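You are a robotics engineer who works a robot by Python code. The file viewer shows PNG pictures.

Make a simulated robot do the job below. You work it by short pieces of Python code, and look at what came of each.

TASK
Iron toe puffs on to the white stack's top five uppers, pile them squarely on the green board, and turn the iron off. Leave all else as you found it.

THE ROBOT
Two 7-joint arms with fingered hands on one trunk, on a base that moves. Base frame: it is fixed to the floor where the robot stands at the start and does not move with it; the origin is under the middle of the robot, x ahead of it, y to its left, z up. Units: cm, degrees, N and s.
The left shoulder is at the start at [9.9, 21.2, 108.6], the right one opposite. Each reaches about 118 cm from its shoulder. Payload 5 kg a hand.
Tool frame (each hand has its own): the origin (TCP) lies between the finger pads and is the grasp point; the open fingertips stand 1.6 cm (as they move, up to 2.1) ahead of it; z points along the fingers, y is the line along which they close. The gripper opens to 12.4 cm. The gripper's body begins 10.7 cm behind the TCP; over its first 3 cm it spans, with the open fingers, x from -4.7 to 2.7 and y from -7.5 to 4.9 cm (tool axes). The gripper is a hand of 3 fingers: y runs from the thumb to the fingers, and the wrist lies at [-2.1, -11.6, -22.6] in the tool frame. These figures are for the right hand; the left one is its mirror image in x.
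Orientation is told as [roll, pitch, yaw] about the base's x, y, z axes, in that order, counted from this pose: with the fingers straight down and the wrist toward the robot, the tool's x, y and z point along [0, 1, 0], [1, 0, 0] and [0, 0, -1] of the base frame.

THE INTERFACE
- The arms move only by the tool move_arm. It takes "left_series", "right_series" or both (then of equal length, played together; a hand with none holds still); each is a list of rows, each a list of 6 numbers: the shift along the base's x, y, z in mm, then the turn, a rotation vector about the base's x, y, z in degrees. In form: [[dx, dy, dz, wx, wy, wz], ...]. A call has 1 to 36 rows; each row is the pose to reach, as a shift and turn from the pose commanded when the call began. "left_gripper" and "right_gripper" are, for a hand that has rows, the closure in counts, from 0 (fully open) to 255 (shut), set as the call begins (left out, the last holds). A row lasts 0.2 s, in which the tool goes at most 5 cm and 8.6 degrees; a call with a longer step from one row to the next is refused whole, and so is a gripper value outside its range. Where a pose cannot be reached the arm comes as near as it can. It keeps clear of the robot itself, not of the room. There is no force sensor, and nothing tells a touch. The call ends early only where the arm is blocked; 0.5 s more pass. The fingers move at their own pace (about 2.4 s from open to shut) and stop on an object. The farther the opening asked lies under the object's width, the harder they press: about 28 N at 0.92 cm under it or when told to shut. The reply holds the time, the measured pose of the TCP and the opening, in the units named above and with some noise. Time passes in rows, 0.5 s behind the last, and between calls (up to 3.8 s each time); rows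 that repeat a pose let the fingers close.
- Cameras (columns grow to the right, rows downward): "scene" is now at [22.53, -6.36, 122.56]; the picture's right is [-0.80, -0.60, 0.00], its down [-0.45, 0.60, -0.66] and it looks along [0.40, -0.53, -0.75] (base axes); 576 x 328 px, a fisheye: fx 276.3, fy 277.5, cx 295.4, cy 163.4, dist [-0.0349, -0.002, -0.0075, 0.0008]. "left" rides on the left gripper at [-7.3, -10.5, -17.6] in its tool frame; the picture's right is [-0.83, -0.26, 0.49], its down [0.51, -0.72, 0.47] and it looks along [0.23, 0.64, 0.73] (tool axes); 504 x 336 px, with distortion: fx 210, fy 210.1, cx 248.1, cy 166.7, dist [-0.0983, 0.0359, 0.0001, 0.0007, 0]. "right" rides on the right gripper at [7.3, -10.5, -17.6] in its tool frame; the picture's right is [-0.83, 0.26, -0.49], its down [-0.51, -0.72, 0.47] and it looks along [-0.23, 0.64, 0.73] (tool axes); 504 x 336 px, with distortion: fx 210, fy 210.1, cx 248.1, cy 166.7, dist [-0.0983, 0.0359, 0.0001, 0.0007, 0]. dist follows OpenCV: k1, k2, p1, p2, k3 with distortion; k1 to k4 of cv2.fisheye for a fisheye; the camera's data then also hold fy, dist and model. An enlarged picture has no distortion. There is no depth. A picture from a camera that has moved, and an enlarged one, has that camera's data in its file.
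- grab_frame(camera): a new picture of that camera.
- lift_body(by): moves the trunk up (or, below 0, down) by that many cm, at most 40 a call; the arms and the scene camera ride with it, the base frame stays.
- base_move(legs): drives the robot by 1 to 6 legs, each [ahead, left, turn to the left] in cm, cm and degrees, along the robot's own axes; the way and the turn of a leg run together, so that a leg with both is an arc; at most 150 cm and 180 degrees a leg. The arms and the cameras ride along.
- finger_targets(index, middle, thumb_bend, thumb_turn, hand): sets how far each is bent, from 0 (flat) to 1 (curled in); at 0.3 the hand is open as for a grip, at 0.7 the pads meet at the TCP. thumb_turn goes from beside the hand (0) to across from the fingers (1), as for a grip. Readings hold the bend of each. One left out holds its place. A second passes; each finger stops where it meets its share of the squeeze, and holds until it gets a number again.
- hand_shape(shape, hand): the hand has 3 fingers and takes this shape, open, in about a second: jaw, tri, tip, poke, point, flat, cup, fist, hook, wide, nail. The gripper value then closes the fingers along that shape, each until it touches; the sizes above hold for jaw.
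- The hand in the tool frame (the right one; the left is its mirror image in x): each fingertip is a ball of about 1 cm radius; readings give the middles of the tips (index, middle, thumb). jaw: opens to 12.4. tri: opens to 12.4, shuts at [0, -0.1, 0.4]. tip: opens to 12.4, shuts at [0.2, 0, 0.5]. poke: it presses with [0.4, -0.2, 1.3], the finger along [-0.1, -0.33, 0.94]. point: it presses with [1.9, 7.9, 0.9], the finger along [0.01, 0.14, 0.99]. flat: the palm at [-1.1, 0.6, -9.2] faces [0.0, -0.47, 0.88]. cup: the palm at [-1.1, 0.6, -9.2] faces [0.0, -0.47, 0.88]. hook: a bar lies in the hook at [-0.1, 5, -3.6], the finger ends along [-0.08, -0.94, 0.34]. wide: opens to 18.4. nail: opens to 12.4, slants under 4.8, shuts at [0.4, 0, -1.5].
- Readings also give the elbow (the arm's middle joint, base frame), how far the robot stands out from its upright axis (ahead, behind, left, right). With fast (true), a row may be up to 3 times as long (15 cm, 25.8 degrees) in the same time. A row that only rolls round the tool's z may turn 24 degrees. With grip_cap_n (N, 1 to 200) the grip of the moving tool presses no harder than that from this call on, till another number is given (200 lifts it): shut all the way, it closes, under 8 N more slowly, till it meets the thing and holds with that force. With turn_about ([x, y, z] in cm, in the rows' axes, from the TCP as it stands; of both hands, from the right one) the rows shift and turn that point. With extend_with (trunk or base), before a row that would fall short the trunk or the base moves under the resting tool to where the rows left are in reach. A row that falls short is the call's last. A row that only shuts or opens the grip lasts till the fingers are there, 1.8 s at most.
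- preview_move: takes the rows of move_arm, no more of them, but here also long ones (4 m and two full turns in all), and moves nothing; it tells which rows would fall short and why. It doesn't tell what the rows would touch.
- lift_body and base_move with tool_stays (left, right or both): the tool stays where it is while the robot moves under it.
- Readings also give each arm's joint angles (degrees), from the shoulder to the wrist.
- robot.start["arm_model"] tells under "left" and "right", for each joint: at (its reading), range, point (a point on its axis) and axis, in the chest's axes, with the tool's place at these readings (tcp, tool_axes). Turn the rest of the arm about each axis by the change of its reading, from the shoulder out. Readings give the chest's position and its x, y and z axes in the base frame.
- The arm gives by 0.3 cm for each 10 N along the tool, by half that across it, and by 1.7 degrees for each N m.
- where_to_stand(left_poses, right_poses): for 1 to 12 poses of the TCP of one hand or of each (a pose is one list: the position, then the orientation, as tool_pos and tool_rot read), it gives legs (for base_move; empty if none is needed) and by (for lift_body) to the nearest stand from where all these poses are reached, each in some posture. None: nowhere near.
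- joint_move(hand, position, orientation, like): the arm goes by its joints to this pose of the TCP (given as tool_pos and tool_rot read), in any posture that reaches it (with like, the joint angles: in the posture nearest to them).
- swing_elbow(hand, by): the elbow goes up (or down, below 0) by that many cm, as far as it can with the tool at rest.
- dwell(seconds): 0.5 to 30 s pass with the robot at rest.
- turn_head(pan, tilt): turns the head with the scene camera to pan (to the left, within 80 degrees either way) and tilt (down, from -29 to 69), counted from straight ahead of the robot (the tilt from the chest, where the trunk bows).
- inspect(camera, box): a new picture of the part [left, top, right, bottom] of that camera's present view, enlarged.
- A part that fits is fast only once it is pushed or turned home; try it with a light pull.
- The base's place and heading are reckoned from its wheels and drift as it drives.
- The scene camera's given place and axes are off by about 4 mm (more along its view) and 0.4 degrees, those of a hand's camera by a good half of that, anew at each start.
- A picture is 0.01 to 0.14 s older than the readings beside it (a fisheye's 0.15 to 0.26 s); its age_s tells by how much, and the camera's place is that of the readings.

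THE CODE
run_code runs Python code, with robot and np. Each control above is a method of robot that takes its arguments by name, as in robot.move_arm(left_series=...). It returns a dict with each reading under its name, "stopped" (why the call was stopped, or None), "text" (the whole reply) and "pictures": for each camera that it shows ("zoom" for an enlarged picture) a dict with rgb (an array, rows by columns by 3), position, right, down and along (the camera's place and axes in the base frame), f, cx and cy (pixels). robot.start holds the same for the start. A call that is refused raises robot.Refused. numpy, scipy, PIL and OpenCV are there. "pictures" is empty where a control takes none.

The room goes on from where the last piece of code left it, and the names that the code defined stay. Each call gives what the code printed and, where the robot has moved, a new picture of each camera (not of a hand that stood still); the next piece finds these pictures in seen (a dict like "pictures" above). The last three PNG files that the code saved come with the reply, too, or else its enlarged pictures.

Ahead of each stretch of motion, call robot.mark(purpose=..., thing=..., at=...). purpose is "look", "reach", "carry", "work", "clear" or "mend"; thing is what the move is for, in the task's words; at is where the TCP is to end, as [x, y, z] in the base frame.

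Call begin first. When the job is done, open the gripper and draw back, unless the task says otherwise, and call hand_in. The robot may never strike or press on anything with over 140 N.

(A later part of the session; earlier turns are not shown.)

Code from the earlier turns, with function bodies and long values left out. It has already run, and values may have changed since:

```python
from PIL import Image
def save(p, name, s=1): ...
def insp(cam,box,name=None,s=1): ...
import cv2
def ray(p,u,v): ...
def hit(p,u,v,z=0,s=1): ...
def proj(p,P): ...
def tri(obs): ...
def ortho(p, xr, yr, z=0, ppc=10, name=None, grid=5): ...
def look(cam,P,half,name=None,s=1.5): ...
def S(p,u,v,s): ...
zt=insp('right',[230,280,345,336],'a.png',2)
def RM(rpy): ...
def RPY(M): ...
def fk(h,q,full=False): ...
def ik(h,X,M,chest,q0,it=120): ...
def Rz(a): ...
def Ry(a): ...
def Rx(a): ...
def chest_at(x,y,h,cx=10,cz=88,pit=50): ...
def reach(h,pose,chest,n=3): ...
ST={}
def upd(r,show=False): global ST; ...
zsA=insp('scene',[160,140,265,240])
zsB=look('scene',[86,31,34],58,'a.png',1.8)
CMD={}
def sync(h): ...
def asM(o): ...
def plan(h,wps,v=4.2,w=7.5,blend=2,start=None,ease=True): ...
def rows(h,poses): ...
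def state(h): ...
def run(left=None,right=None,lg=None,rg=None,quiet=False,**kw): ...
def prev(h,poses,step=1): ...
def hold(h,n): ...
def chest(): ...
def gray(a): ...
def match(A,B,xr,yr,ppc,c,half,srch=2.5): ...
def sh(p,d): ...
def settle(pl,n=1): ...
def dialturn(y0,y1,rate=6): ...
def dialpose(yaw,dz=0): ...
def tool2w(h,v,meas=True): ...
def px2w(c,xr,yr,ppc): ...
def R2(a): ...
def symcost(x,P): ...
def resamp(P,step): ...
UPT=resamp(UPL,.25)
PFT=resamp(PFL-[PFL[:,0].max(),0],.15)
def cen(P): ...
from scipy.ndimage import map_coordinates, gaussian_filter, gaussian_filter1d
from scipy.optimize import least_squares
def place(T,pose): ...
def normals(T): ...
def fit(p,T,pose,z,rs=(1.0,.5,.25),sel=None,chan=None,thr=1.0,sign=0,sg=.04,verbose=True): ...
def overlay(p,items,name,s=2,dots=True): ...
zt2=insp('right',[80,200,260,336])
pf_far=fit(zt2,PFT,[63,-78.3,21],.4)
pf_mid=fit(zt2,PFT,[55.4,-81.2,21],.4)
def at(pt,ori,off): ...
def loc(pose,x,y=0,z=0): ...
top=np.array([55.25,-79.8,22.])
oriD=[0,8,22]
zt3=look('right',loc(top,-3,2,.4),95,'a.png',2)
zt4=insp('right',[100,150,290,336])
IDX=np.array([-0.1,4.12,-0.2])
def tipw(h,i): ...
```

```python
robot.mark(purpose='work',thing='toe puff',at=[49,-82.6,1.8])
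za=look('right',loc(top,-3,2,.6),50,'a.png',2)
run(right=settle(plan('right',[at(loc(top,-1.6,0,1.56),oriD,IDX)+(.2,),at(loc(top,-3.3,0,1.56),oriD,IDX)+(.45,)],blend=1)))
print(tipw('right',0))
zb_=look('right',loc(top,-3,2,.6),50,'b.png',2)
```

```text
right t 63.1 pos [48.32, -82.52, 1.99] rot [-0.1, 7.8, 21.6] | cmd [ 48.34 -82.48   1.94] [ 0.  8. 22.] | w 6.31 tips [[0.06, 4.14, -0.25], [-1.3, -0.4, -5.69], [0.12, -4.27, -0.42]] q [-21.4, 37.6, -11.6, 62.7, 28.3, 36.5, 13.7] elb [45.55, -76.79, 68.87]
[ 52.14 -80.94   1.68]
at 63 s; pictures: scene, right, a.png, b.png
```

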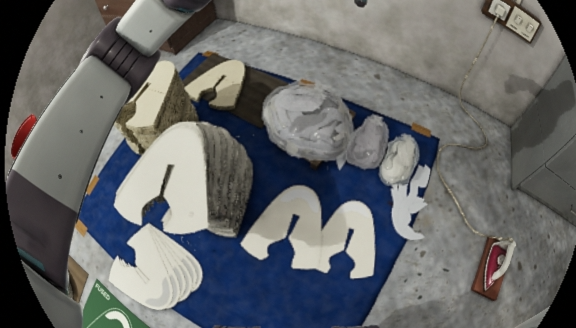

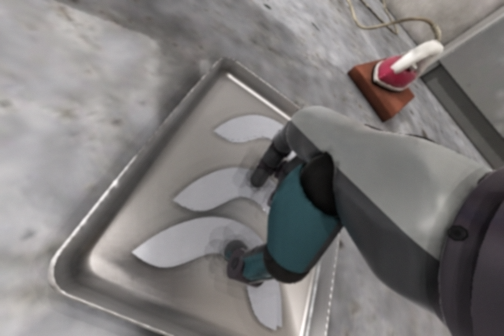

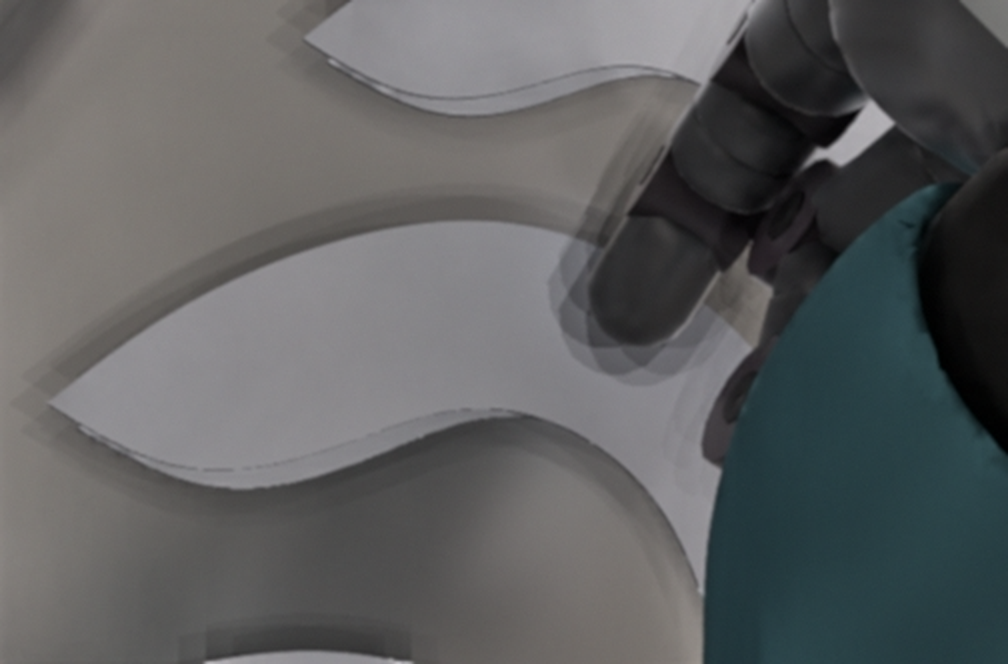

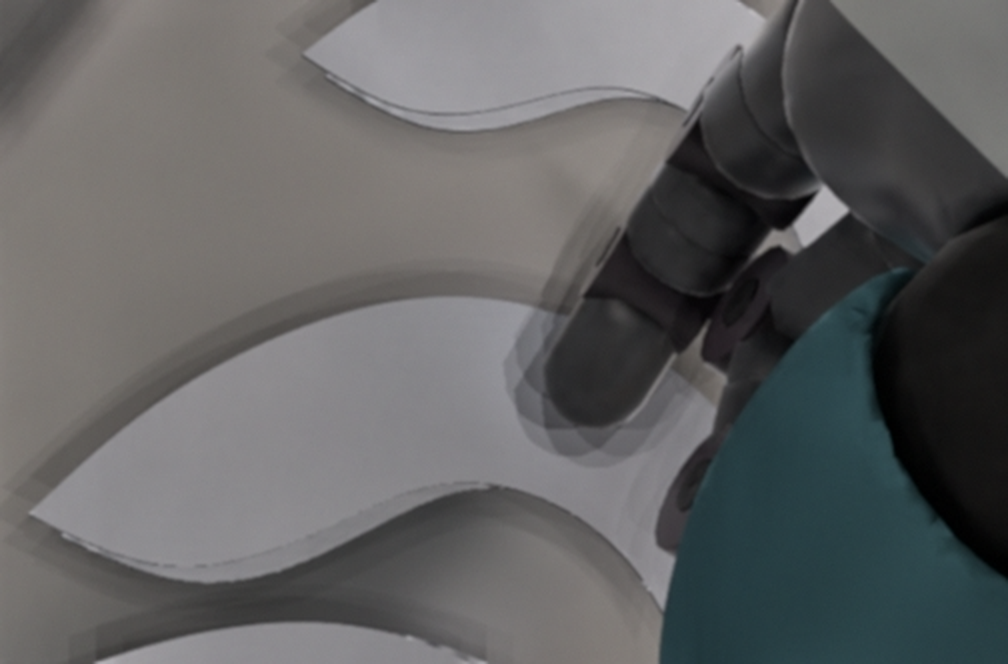

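```python
robot.mark(purpose='reach',thing='toe puff',at=[52,-81.4,0])
top=np.array([53.6,-80.45,22.])
oriP=[0,-1.5,22]
MID=np.array([0.3,-0.05,-1.5])
P,M=CMD['right']
run(right=settle(plan('right',[(P+[0,0,.7],M,.7),at(loc(top,-1.77,0,2.4),oriP,MID)],v=1.2,w=4),3),rg=189)
print(tool2w('right',ST['right_fingertips']))
za=look('right',loc(top,-3,2,.6),52,'a.png',2)
for z in (.5,): 
    t1=fit(za,PFT,top,.6,rs=(.6,.3,.15)); overlay(za,[(PFT,t1,.6)],'a.png')
```

```text
right t 65.2 pos [52.2, -81.42, 0.85] rot [0.2, -1.5, 22.1] | cmd [ 52.15 -81.36   0.9 ] [ 0.  -1.5 22. ] | w 3.05 tips [[0.41, 2.6, -1.39], [-1.3, -0.4, -5.69], [0.36, -2.73, -1.62]] q [-16.5, 35.9, -12.2, 56.2, 26.5, 46.8, 15.0] elb [45.51, -75.29, 65.57]
[[ 54.42 -80.08   2.31]
 [ 52.19 -82.85   6.52]
 [ 49.5  -82.13   2.4 ]]
fit [ 53.47 -80.23  26.35] n 178 / 268 inl 115 med 0.023
at 65 s; pictures: scene, right, a.png
```

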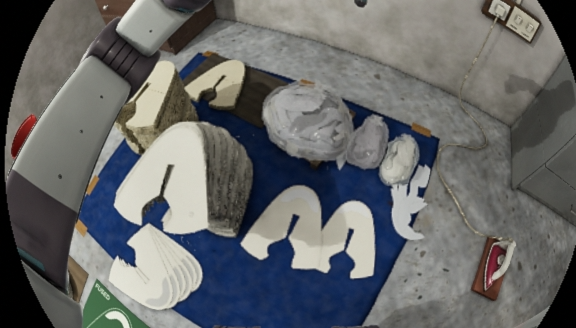

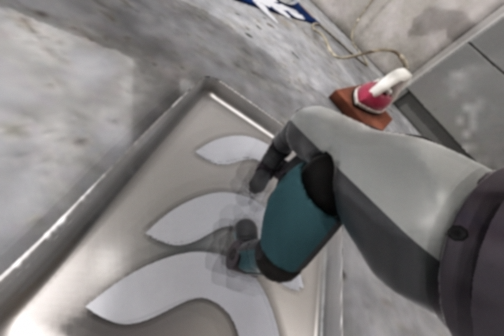

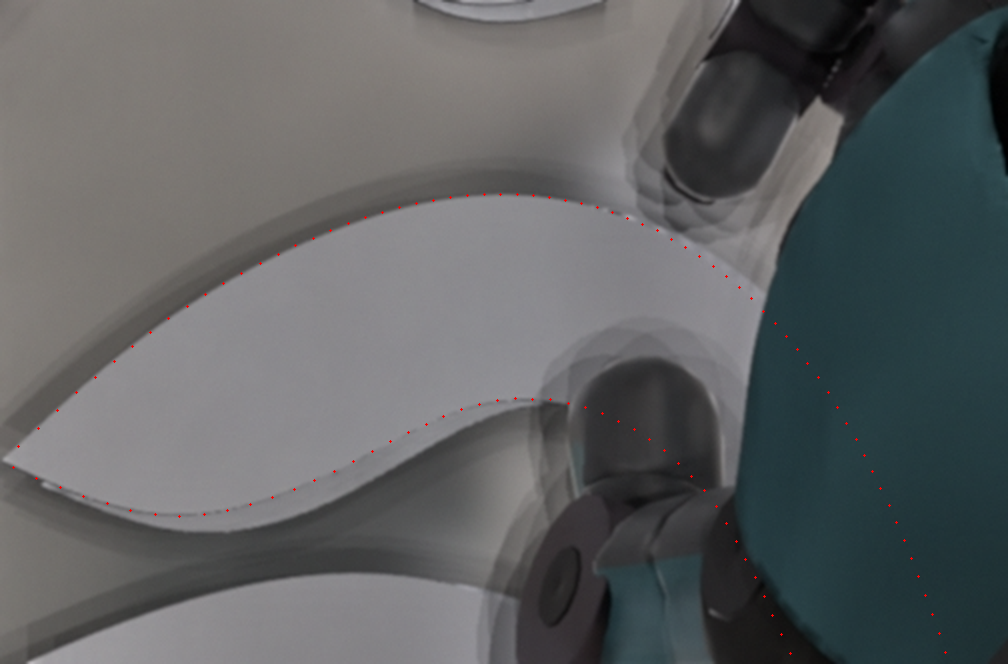

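```python
top=np.array([53.5,-80.25,25.])
oriP=[0,-2.4,25]
MID=np.array([0.38,-0.06,-1.5])
def rd(h='right'):
    a=tipw(h,0);b=tipw(h,2)
    return 'tcp %s cmdz %.2f rot %s | idx %s th %s | tips %s %s w %.2f'%(ST[h+'_tool_pos'],CMD[h][0][2],ST[h+'_tool_rot'],a,b,ST[h+'_fingertips'][0],ST[h+'_fingertips'][2],ST[h+'_gripper_width'])
for zc in (1.75,1.55,1.4,1.25):
    run(right=plan('right',[at(loc(top,-1.77,0,zc),oriP,MID)],v=.7,blend=1),quiet=True)
    print(zc,rd())
    if ST['right_tool_pos'][2]-CMD['right'][0][2]>.12: break
za=look('right',loc(top,-2,0,.6),36,'a.png',2)
```

```text
1.75 tcp [52.21, -81.22, 0.35] cmdz 0.25 rot [0.2, -2.6, 24.8] | idx [ 54.34 -79.79   1.86] th [ 49.52 -82.07   1.85] | tips [0.41, 2.6, -1.39] [0.36, -2.73, -1.62] w 3.05
1.55 tcp [52.28, -81.34, 0.19] cmdz 0.05 rot [0.2, -2.5, 24.7] | idx [ 54.42 -79.91   1.69] th [ 49.59 -82.19   1.69] | tips [0.41, 2.6, -1.39] [0.36, -2.73, -1.62] w 3.05
at 67 s; pictures: scene, right, a.png
```

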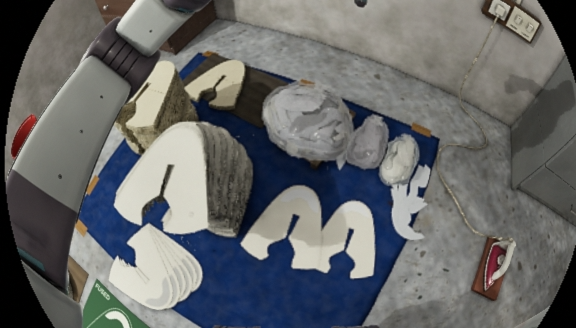

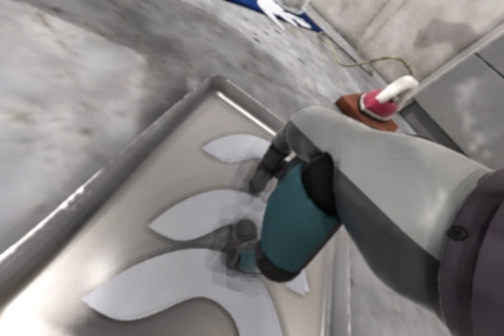

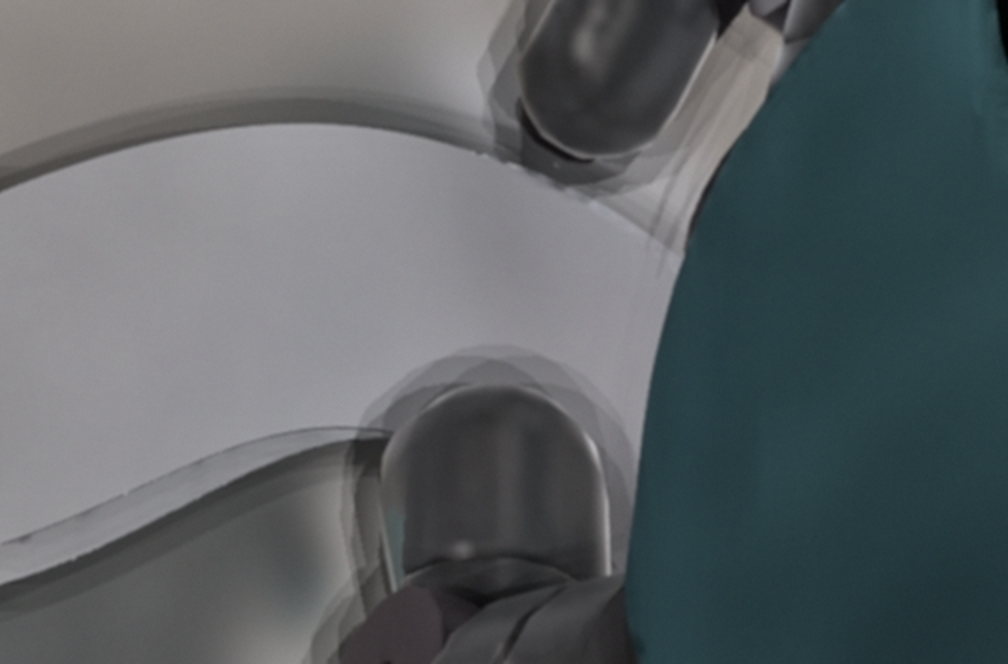

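```python
def camz(h='right',n=6):
    o=[]
    for i in range(n):
        p=robot.grab_frame(camera=h)['pictures'][h]
        o.append(np.r_[p['position'],p['along']])
    return np.array(o)
print(camz(n=4))
z0=look('right',loc(top,-2,0,.6),36)
for zc in (1.43,1.32,1.22):
    run(right=plan('right',[at(loc(top,-1.77,0,zc),oriP,MID)],v=.7,blend=1),quiet=True)
    print(zc,rd())
    if ST['right_tool_pos'][2]-CMD['right'][0][2]>.2: break
za=look('right',loc(top,-2,0,.6),36,'a.png',2)
```

```text
[[ 39.09 -79.22  17.4    0.71   0.07  -0.7 ]
 [ 39.09 -79.22  17.4    0.71   0.07  -0.7 ]
 [ 39.09 -79.22  17.4    0.71   0.07  -0.7 ]
 [ 39.09 -79.22  17.4    0.71   0.07  -0.7 ]]
1.43 tcp [52.15, -81.27, 0.08] cmdz -0.07 rot [0.2, -2.4, 24.7] | idx [ 54.29 -79.84   1.58] th [ 49.46 -82.12   1.59] | tips [0.41, 2.6, -1.39] [0.36, -2.73, -1.62] w 3.05
1.32 tcp [52.08, -81.25, -0.09] cmdz -0.18 rot [0.2, -2.4, 24.7] | idx [ 54.22 -79.82   1.41] th [ 49.5  -82.1    1.35] | tips [0.41, 2.6, -1.39] [0.31, -2.64, -1.55] w 3.11
1.22 tcp [52.11, -81.27, -0.13] cmdz -0.28 rot [0.2, -2.4, 24.7] | idx [ 54.19 -79.9    1.52] th [ 49.5  -82.12   1.44] | tips [0.38, 2.53, -1.54] [0.32, -2.66, -1.68] w 3.31
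at 69 s; pictures: scene, a.png
```

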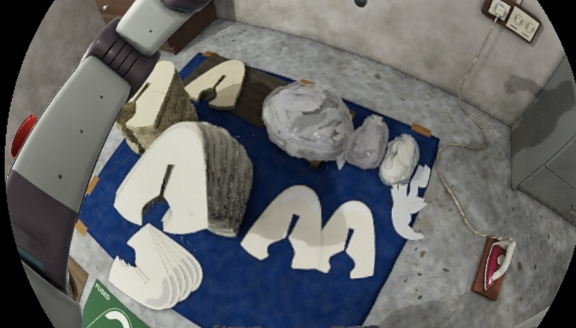

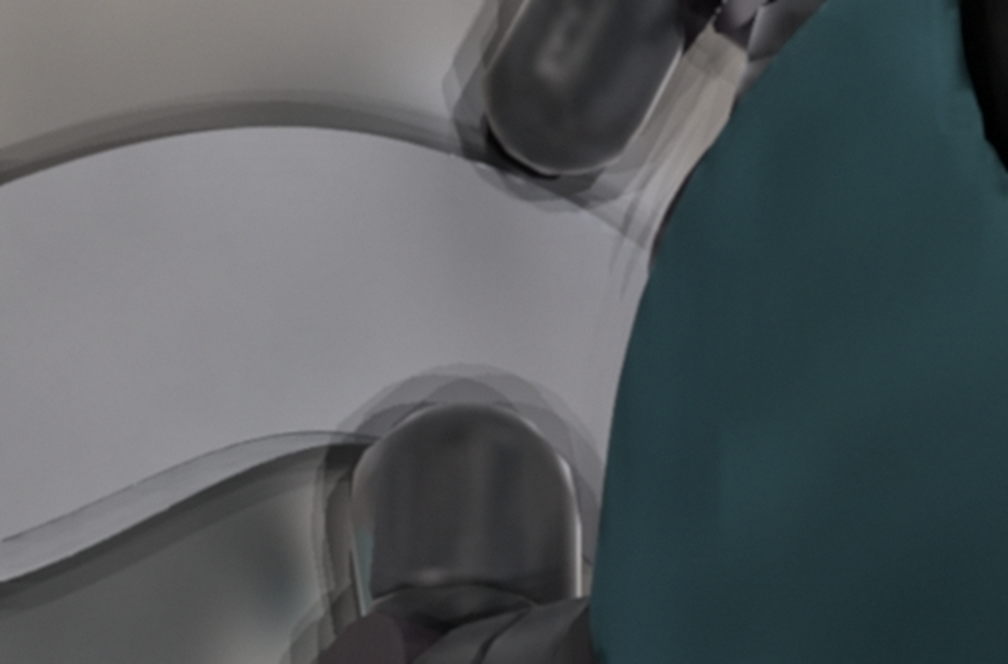

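```python
for zc in (1.5,):
    run(right=settle(plan('right',[at(loc(top,-1.77,0,zc),oriP,MID)],v=.7,blend=1)),quiet=True)
    print(zc,rd())
za=look('right',loc(top,-2,0,.6),36,'a.png',2)
print(za['position'])
```

```text
1.5 tcp [52.03, -81.24, 0.02] cmdz 0.00 rot [0.2, -2.4, 24.8] | idx [ 54.21 -79.86   1.55] th [ 49.33 -82.06   1.52] | tips [0.34, 2.62, -1.42] [0.39, -2.73, -1.61] w 3.19
[ 38.94 -79.25  17.43]
at 70 s; pictures: scene, a.png
```

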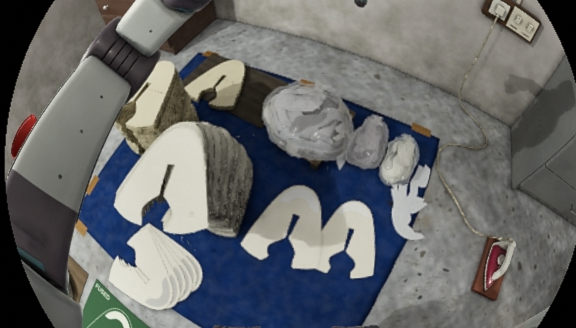

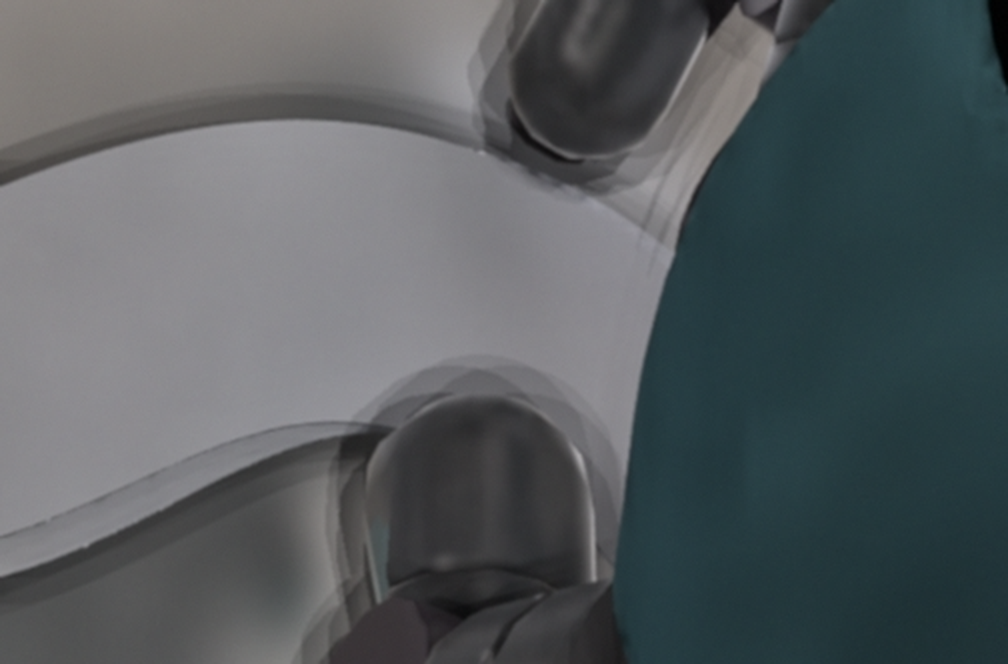

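```python
run(right=[at(loc(top,-1.77,0,1.54),oriP,MID)],rg=255,grip_cap_n=4,quiet=True); print(rd())
za=look('right',loc(top,-3,2,.6),52,'a.png',2)
zb_=look('right',loc(top,-2,0,.6),36,'b.png',2)
```

```text
tcp [52.02, -81.23, 0.02] cmdz 0.04 rot [0.2, -2.3, 24.7] | idx [ 52.35 -80.43   1.46] th [ 50.93 -81.38   1.52] | tips [0.59, 0.69, -1.41] [0.32, -0.99, -1.54] w 0.00
at 72 s; pictures: scene, right, a.png, b.png
```

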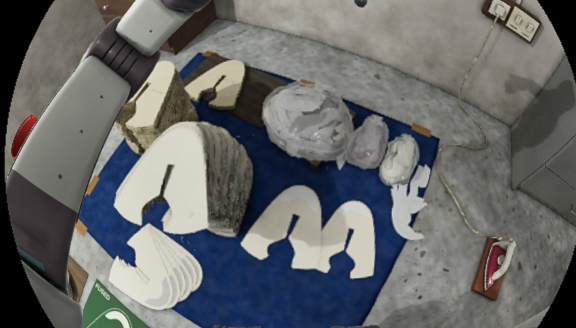

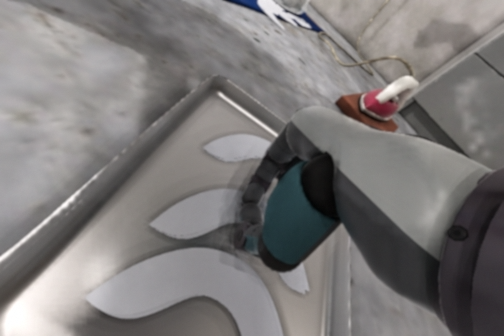

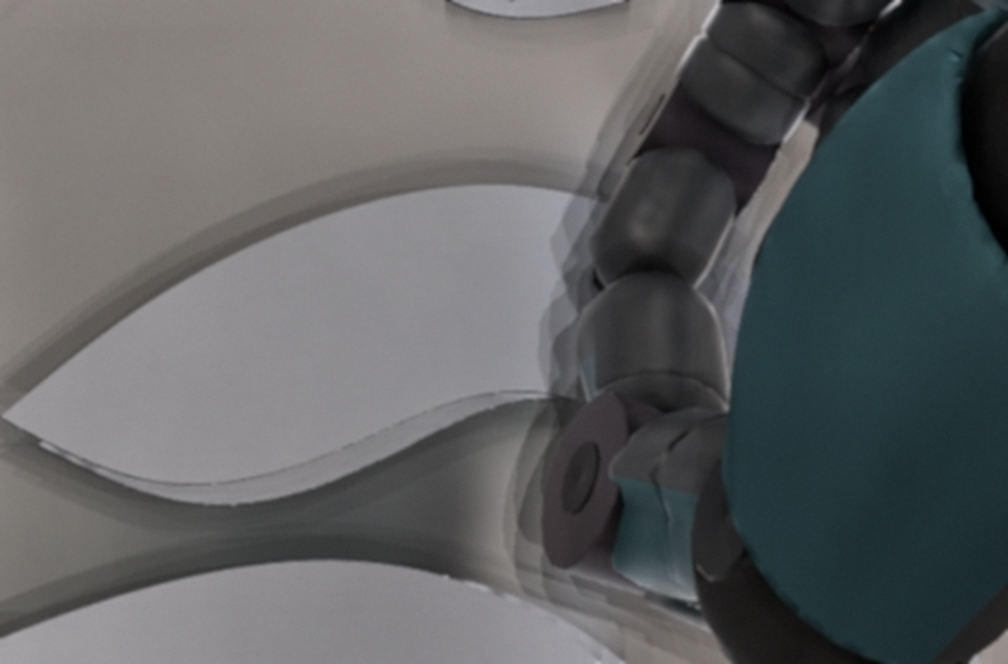

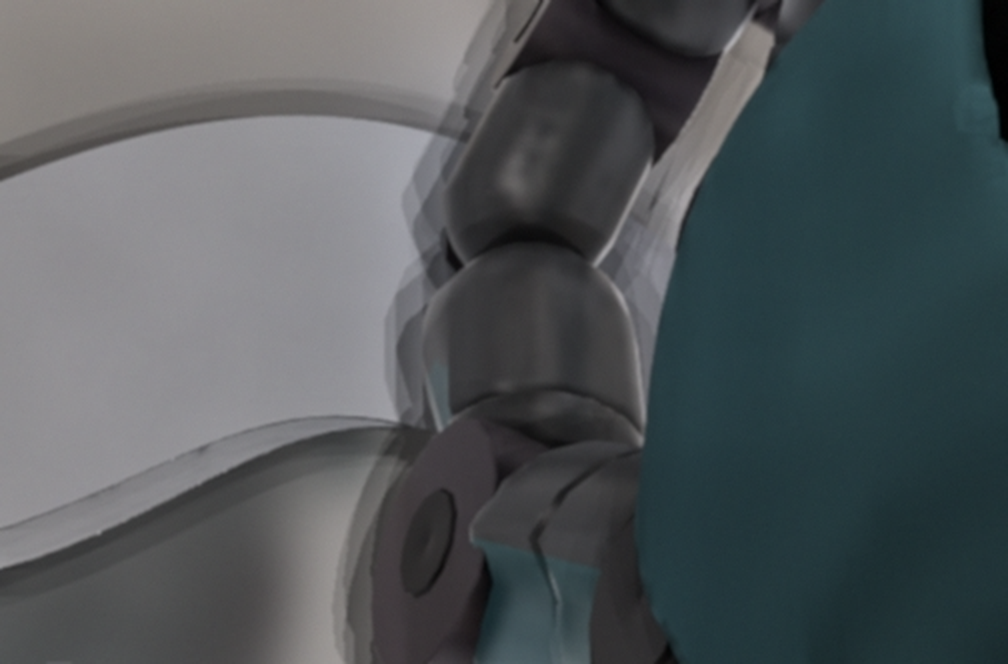

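```python
robot.mark(purpose='mend',thing='toe puff',at=[52,-81.3,-0.2])
run(right=[at(loc(top,-1.77,0,1.9),oriP,MID)]*4,rg=186,quiet=True); print(rd())
run(right=plan('right',[at(loc(top,-1.77,0,1.25),oriP,MID)],v=.4,blend=1),quiet=True); print(rd())
z0=insp('right',[215,165,290,255],'c.png',2)
run(right=hold('right',1),rg=255,grip_cap_n=5,quiet=True); print(rd())
za=look('right',loc(top,-3,2,.6),52,'a.png',2)
zb_=insp('right',[215,165,290,255],'b.png',2)
```

```text
tcp [52.08, -81.18, 0.52] cmdz 0.40 rot [0.3, -2.4, 24.8] | idx [ 54.1  -79.82   1.93] th [ 49.34 -82.16   2.09] | tips [0.39, 2.46, -1.31] [0.27, -2.83, -1.69] w 3.34
tcp [52.01, -81.28, -0.05] cmdz -0.25 rot [0.1, -2.4, 24.7] | idx [ 54.16 -79.84   1.54] th [ 49.27 -82.25   1.52] | tips [0.41, 2.62, -1.48] [0.27, -2.83, -1.69] w 3.38
tcp [52.04, -81.29, -0.03] cmdz -0.25 rot [0.1, -2.4, 24.7] | idx [ 53.5  -80.01   1.49] th [ 49.78 -82.02   1.6 ] | tips [0.56, 1.92, -1.44] [0.28, -2.29, -1.73] w 2.31
at 75 s; pictures: scene, right, c.png, a.png, b.png
```

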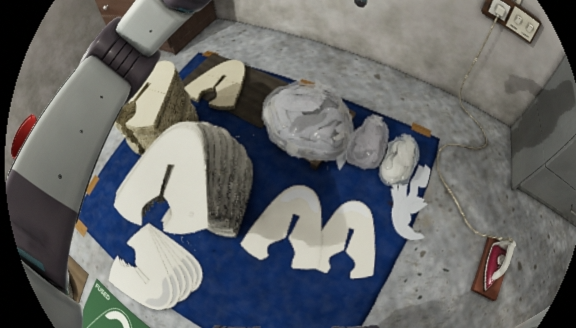

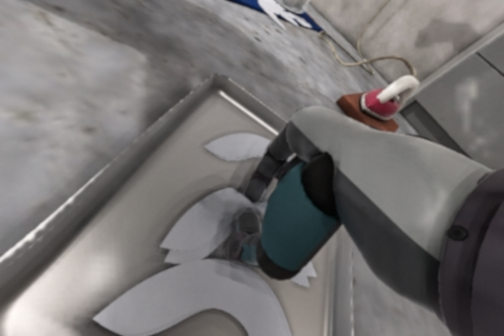

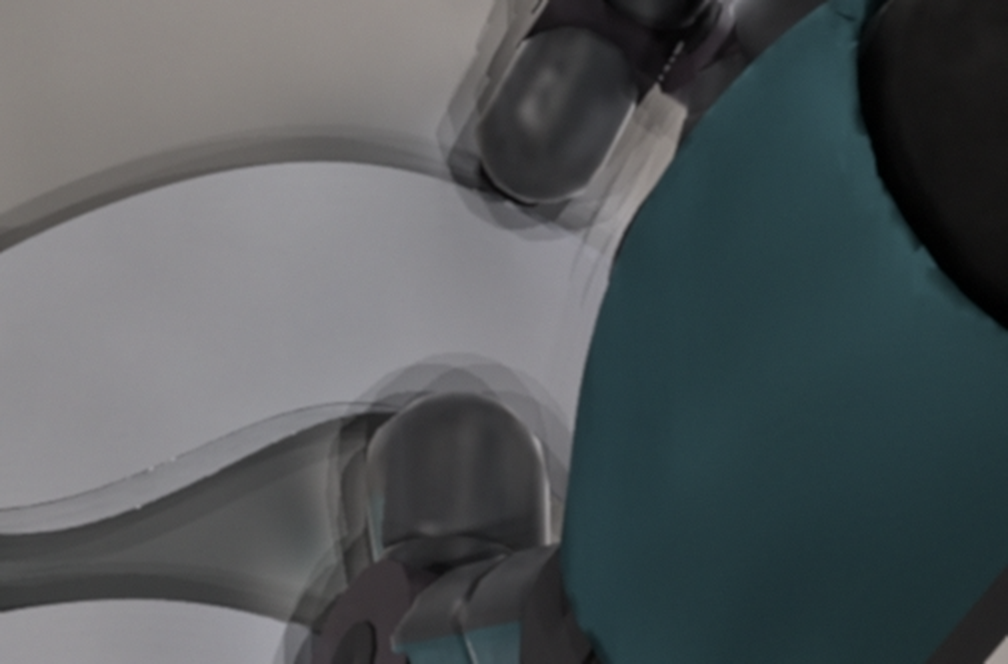

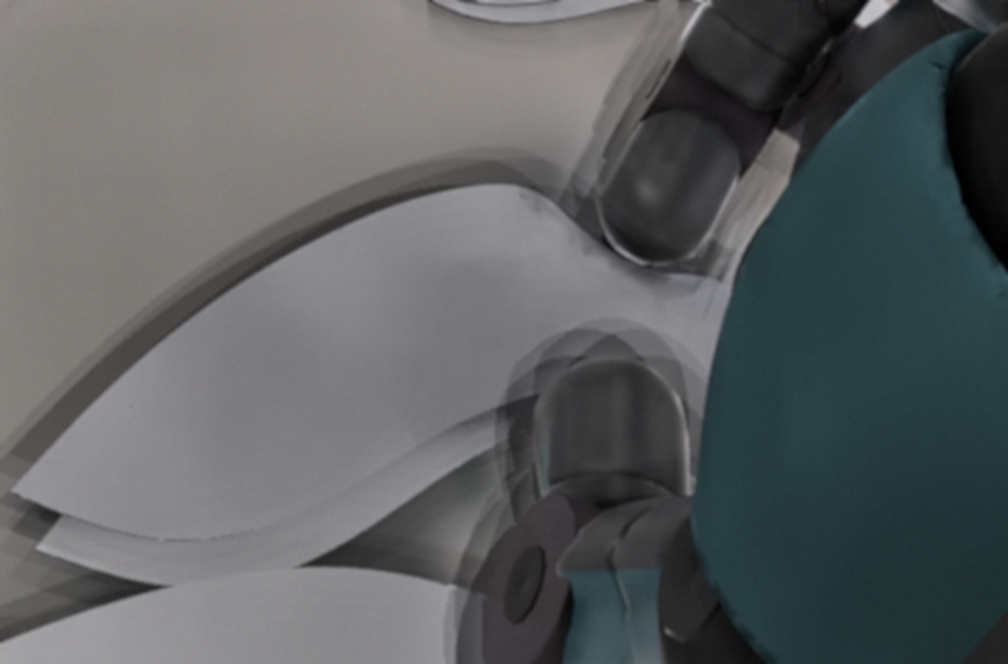

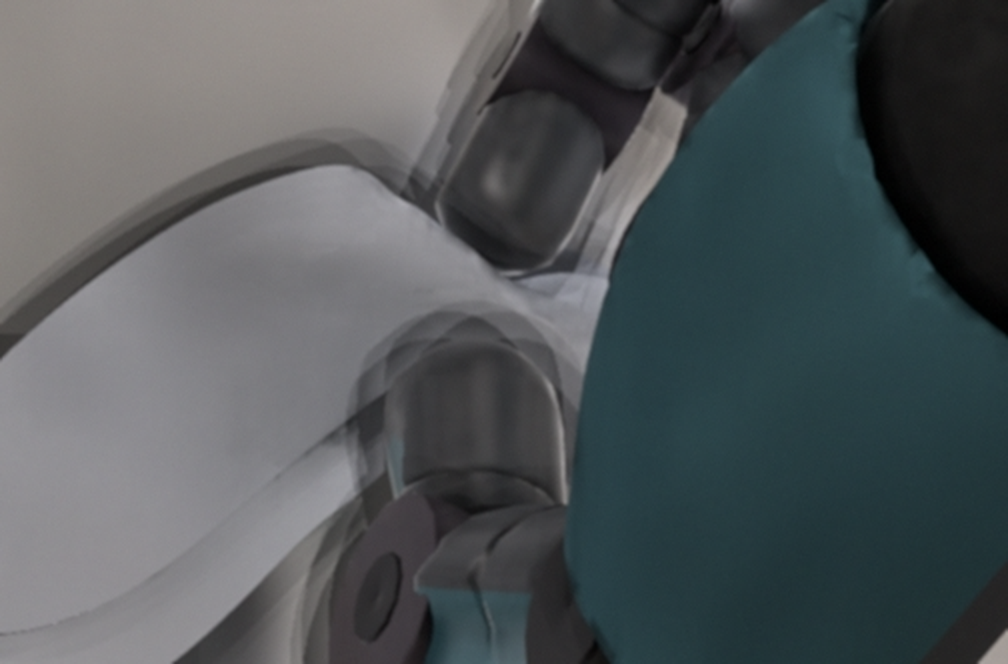

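```python
robot.mark(purpose='carry',thing='toe puff',at=[52,-81.3,3])
P,M=CMD['right']
run(right=settle(plan('right',[(P+[0,0,3],M)],v=.7,blend=1)),quiet=True); print(rd())
za=insp('right',[130,160,330,320],'a.png',2)
zb_=insp('right',[215,165,290,255],'b.png',2)
```

```text
tcp [52.03, -81.35, 2.83] cmdz 2.75 rot [0.1, -2.4, 24.7] | idx [ 52.24 -80.58   4.18] th [ 50.67 -81.79   4.43] | tips [0.61, 0.57, -1.33] [0.17, -1.35, -1.66] w 0.00
at 77 s; pictures: scene, right, a.png, b.png
```

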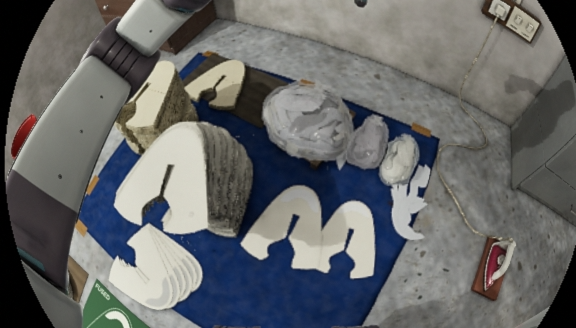

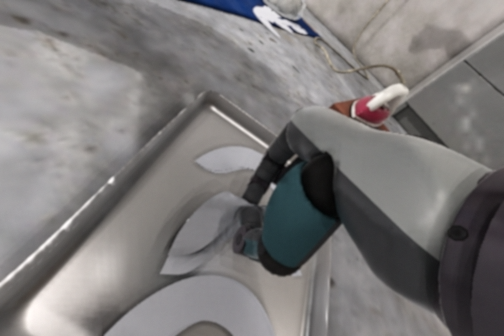

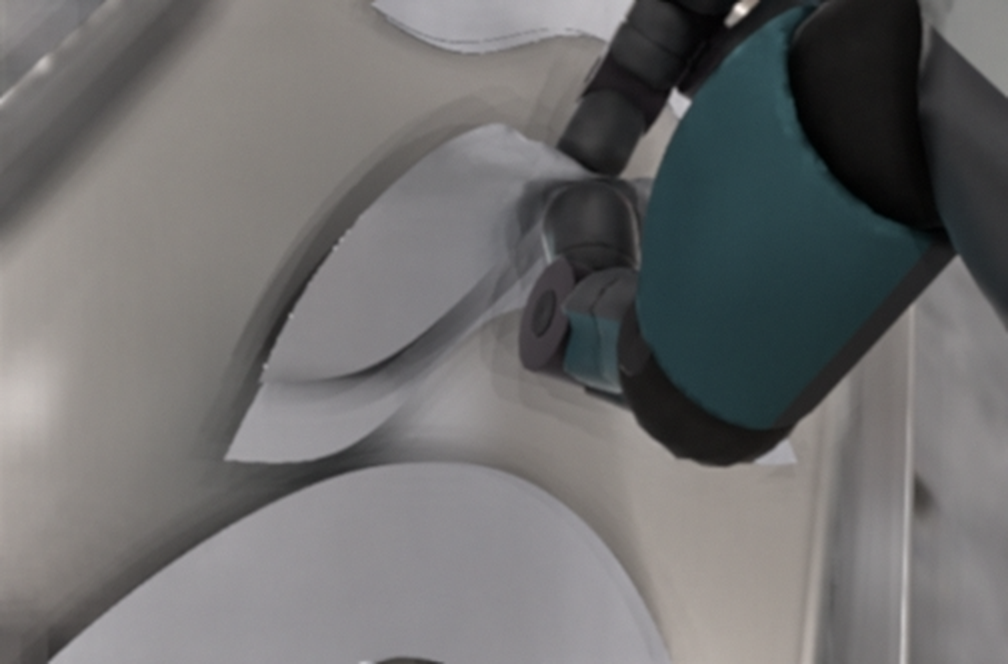

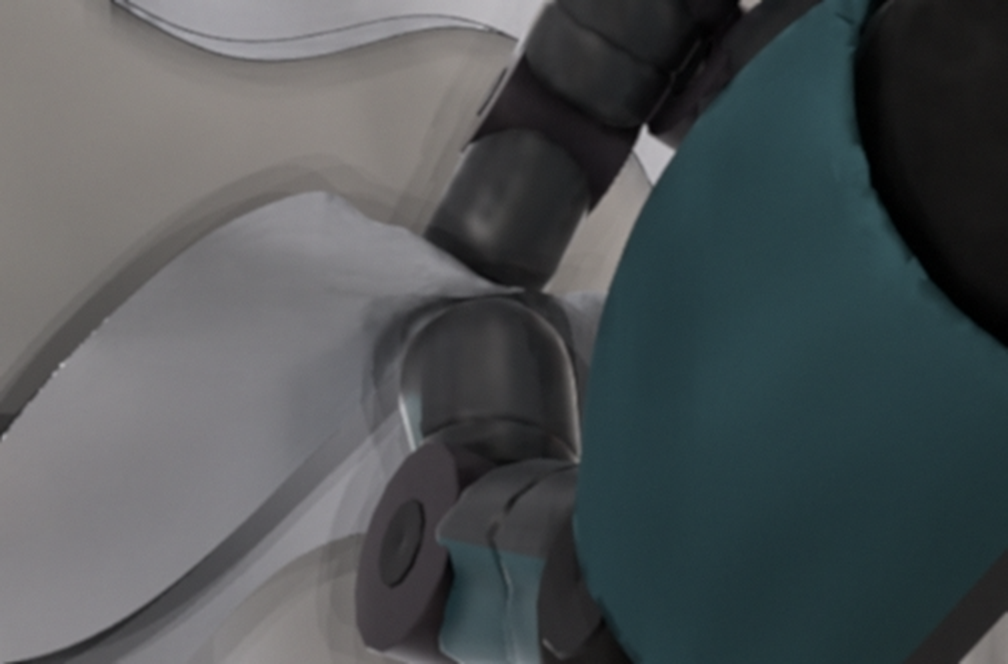

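```python
P,M=CMD['right']
run(right=settle(plan('right',[(P+[0,0,5],M)],v=1.3,blend=1)),quiet=True); print(rd())
za=insp('right',[130,160,330,336],'a.png',2)
```

```text
tcp [52.19, -81.25, 7.76] cmdz 7.75 rot [0.1, -2.4, 24.7] | idx [ 52.4  -80.48   9.11] th [ 50.83 -81.69   9.36] | tips [0.61, 0.57, -1.33] [0.17, -1.35, -1.66] w 0.00
at 78 s; pictures: scene, right, a.png
```

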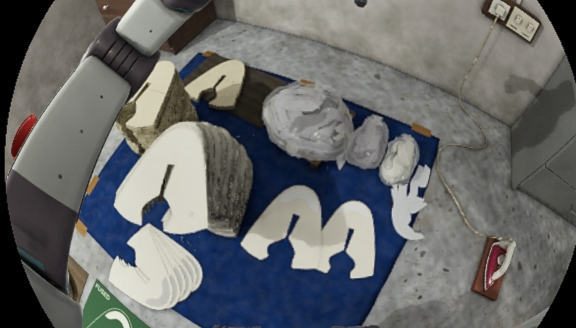

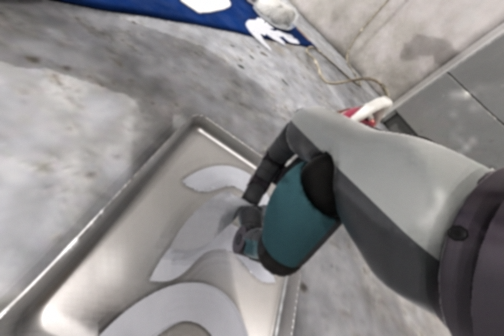

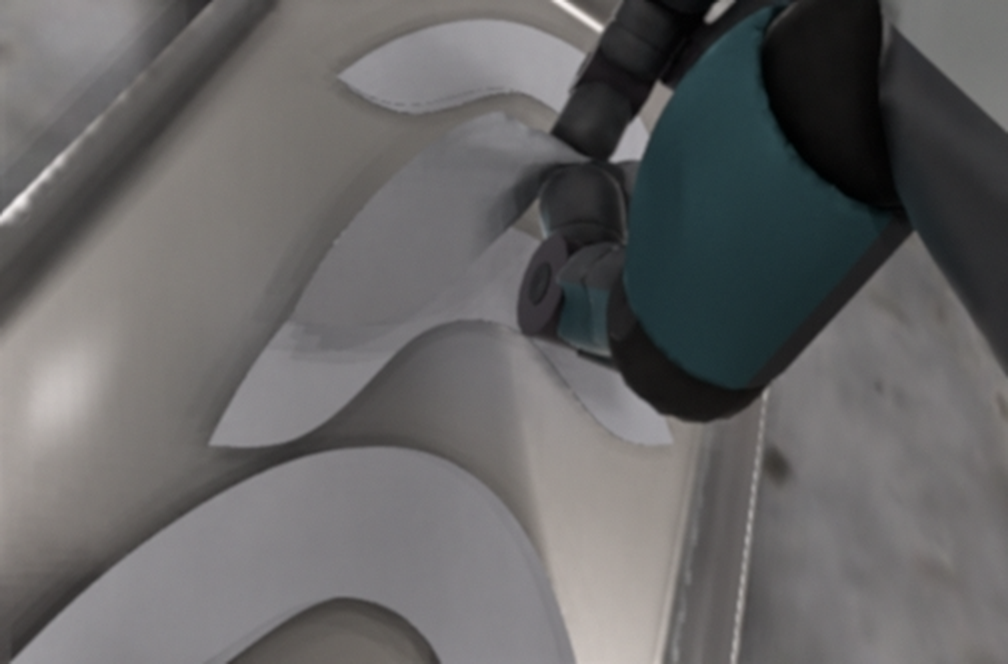

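```python
zsD=look('scene',[87,31,34],58)
zsT=look('scene',[98,35,34],26)
for z in (33.5,34,34.5,35):
    print(z,end=' ');u=fit(zsD,UPT,[103,36.5,14],z,rs=(1.5,.8,.4,.2))
    print(z,end=' ');u2=fit(zsA,UPT,u,z,rs=(.8,.4,.2))
u=fit(zsD,UPT,[103,36.5,14],34,rs=(1.5,.8,.4,.2))
overlay(zsD,[(UPT,u,34)],'a.png',1.8)
overlay(zsT,[(UPT,u,34)],'b.png',1.8)
```

```text
33.5 fit [101.38  36.19  14.52] n 531 / 532 inl 254 med 0.09
33.5 fit [101.55  36.13  14.44] n 532 / 532 inl 229 med 0.104
34 fit [103.79  36.49  12.1 ] n 386 / 532 inl 244 med 0.039
34 fit [103.93  36.68  11.98] n 378 / 532 inl 219 med 0.038
34.5 fit [102.47  37.16  16.12] n 407 / 532 inl 195 med 0.082
34.5 fit [102.53  37.41  16.57] n 399 / 532 inl 208 med 0.073
35 fit [101.09  35.76  15.55] n 532 / 532 inl 354 med 0.052
35 fit [101.22  35.88  15.43] n 532 / 532 inl 336 med 0.048
fit [103.79  36.49  12.1 ] n 386 / 532 inl 244 med 0.039
at 78 s; pictures: a.png, b.png
```

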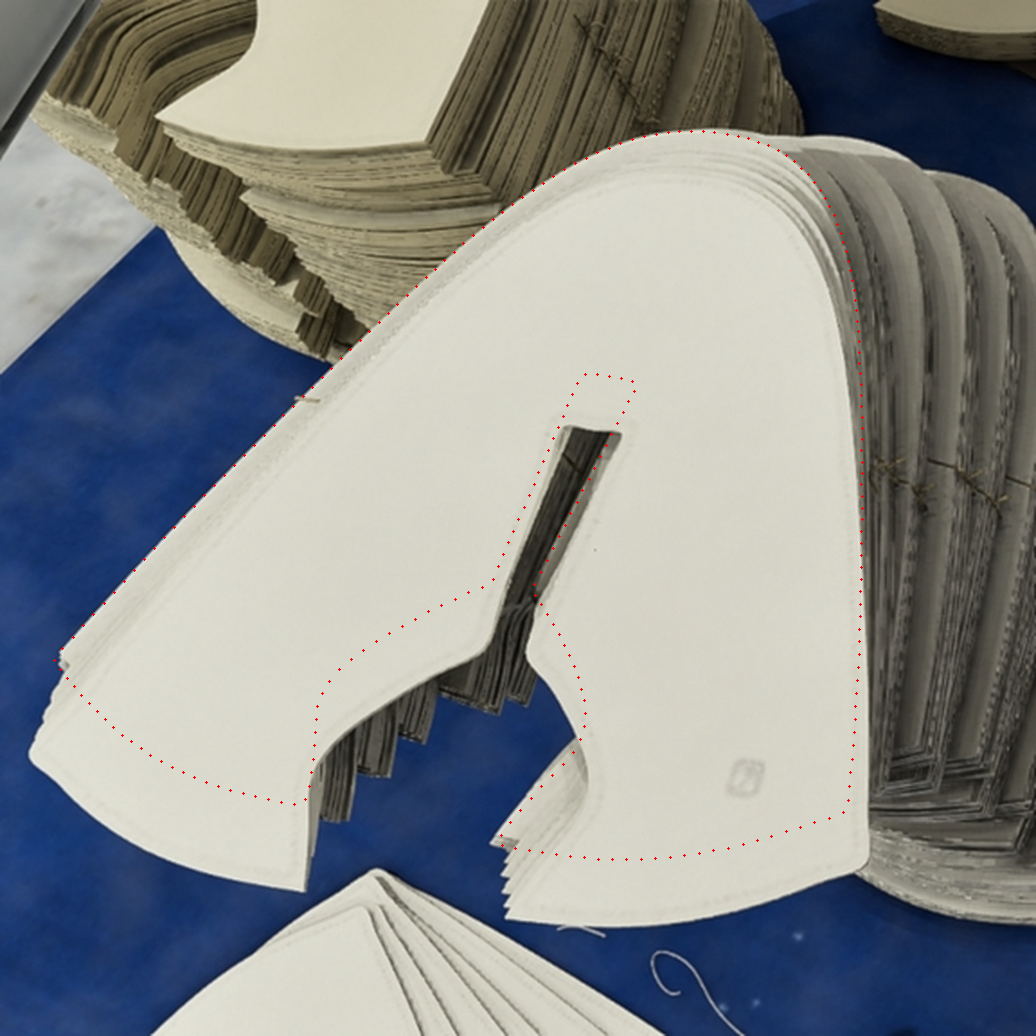

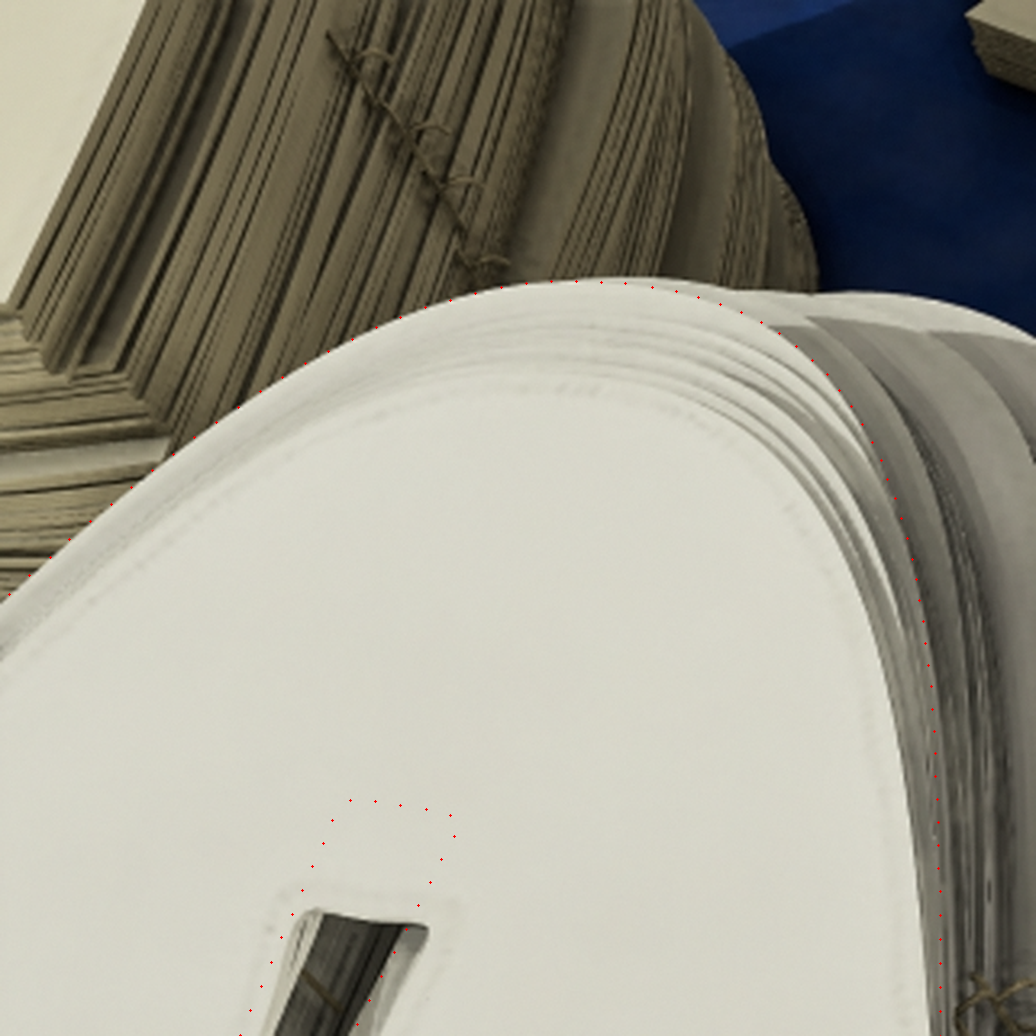

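```python
for z in (34.5,35,35.5,36,36.5):
    u0=np.array([101.09,35.76,15.5])-np.r_[(z-35)*0.45,(z-35)*.75,0]
    print(z,end=' ');u=fit(zsD,UPT,u0,z,rs=(.5,.3,.15))
u=fit(zsD,UPT,[101.09,35.76,15.5],35,rs=(.5,.3,.15))
overlay(zsD,[(UPT,u,35)],'a.png',1.8)
overlay(zsT,[(UPT,u,35)],'b.png',1.8)
print(tri([S(zsB,585,395,1.8),S(zsA,542,398,1.8)]),tri([S(zsB,735,768,1.8),S(zsA,701,742,1.8)]),tri([S(zsB,286,848,1.8),S(zsA,304,812,1.8)]))
```

```text
34.5 fit [101.19  35.98  15.38] n 532 / 532 inl 370 med 0.047
35 fit [101.07  35.76  15.59] n 532 / 532 inl 380 med 0.052
35.5 fit [100.77  35.3   15.32] n 481 / 532 inl 282 med 0.051
36 fit [100.49  34.87  15.19] n 478 / 532 inl 272 med 0.069
36.5 fit [100.29  34.53  15.06] n 473 / 532 inl 238 med 0.077
fit [101.07  35.76  15.59] n 532 / 532 inl 380 med 0.052
(array([89.23, 34.03, 34.43]), [0.032527543099467336, 0.03252754309944726]) (array([79.94, 19.26, 35.38]), [0.02066024280321227, 0.02066024280319087]) (array([70.84, 31.33, 34.52]), [0.04012868164114896, 0.040128681641150986])
at 78 s; pictures: a.png, b.png
```

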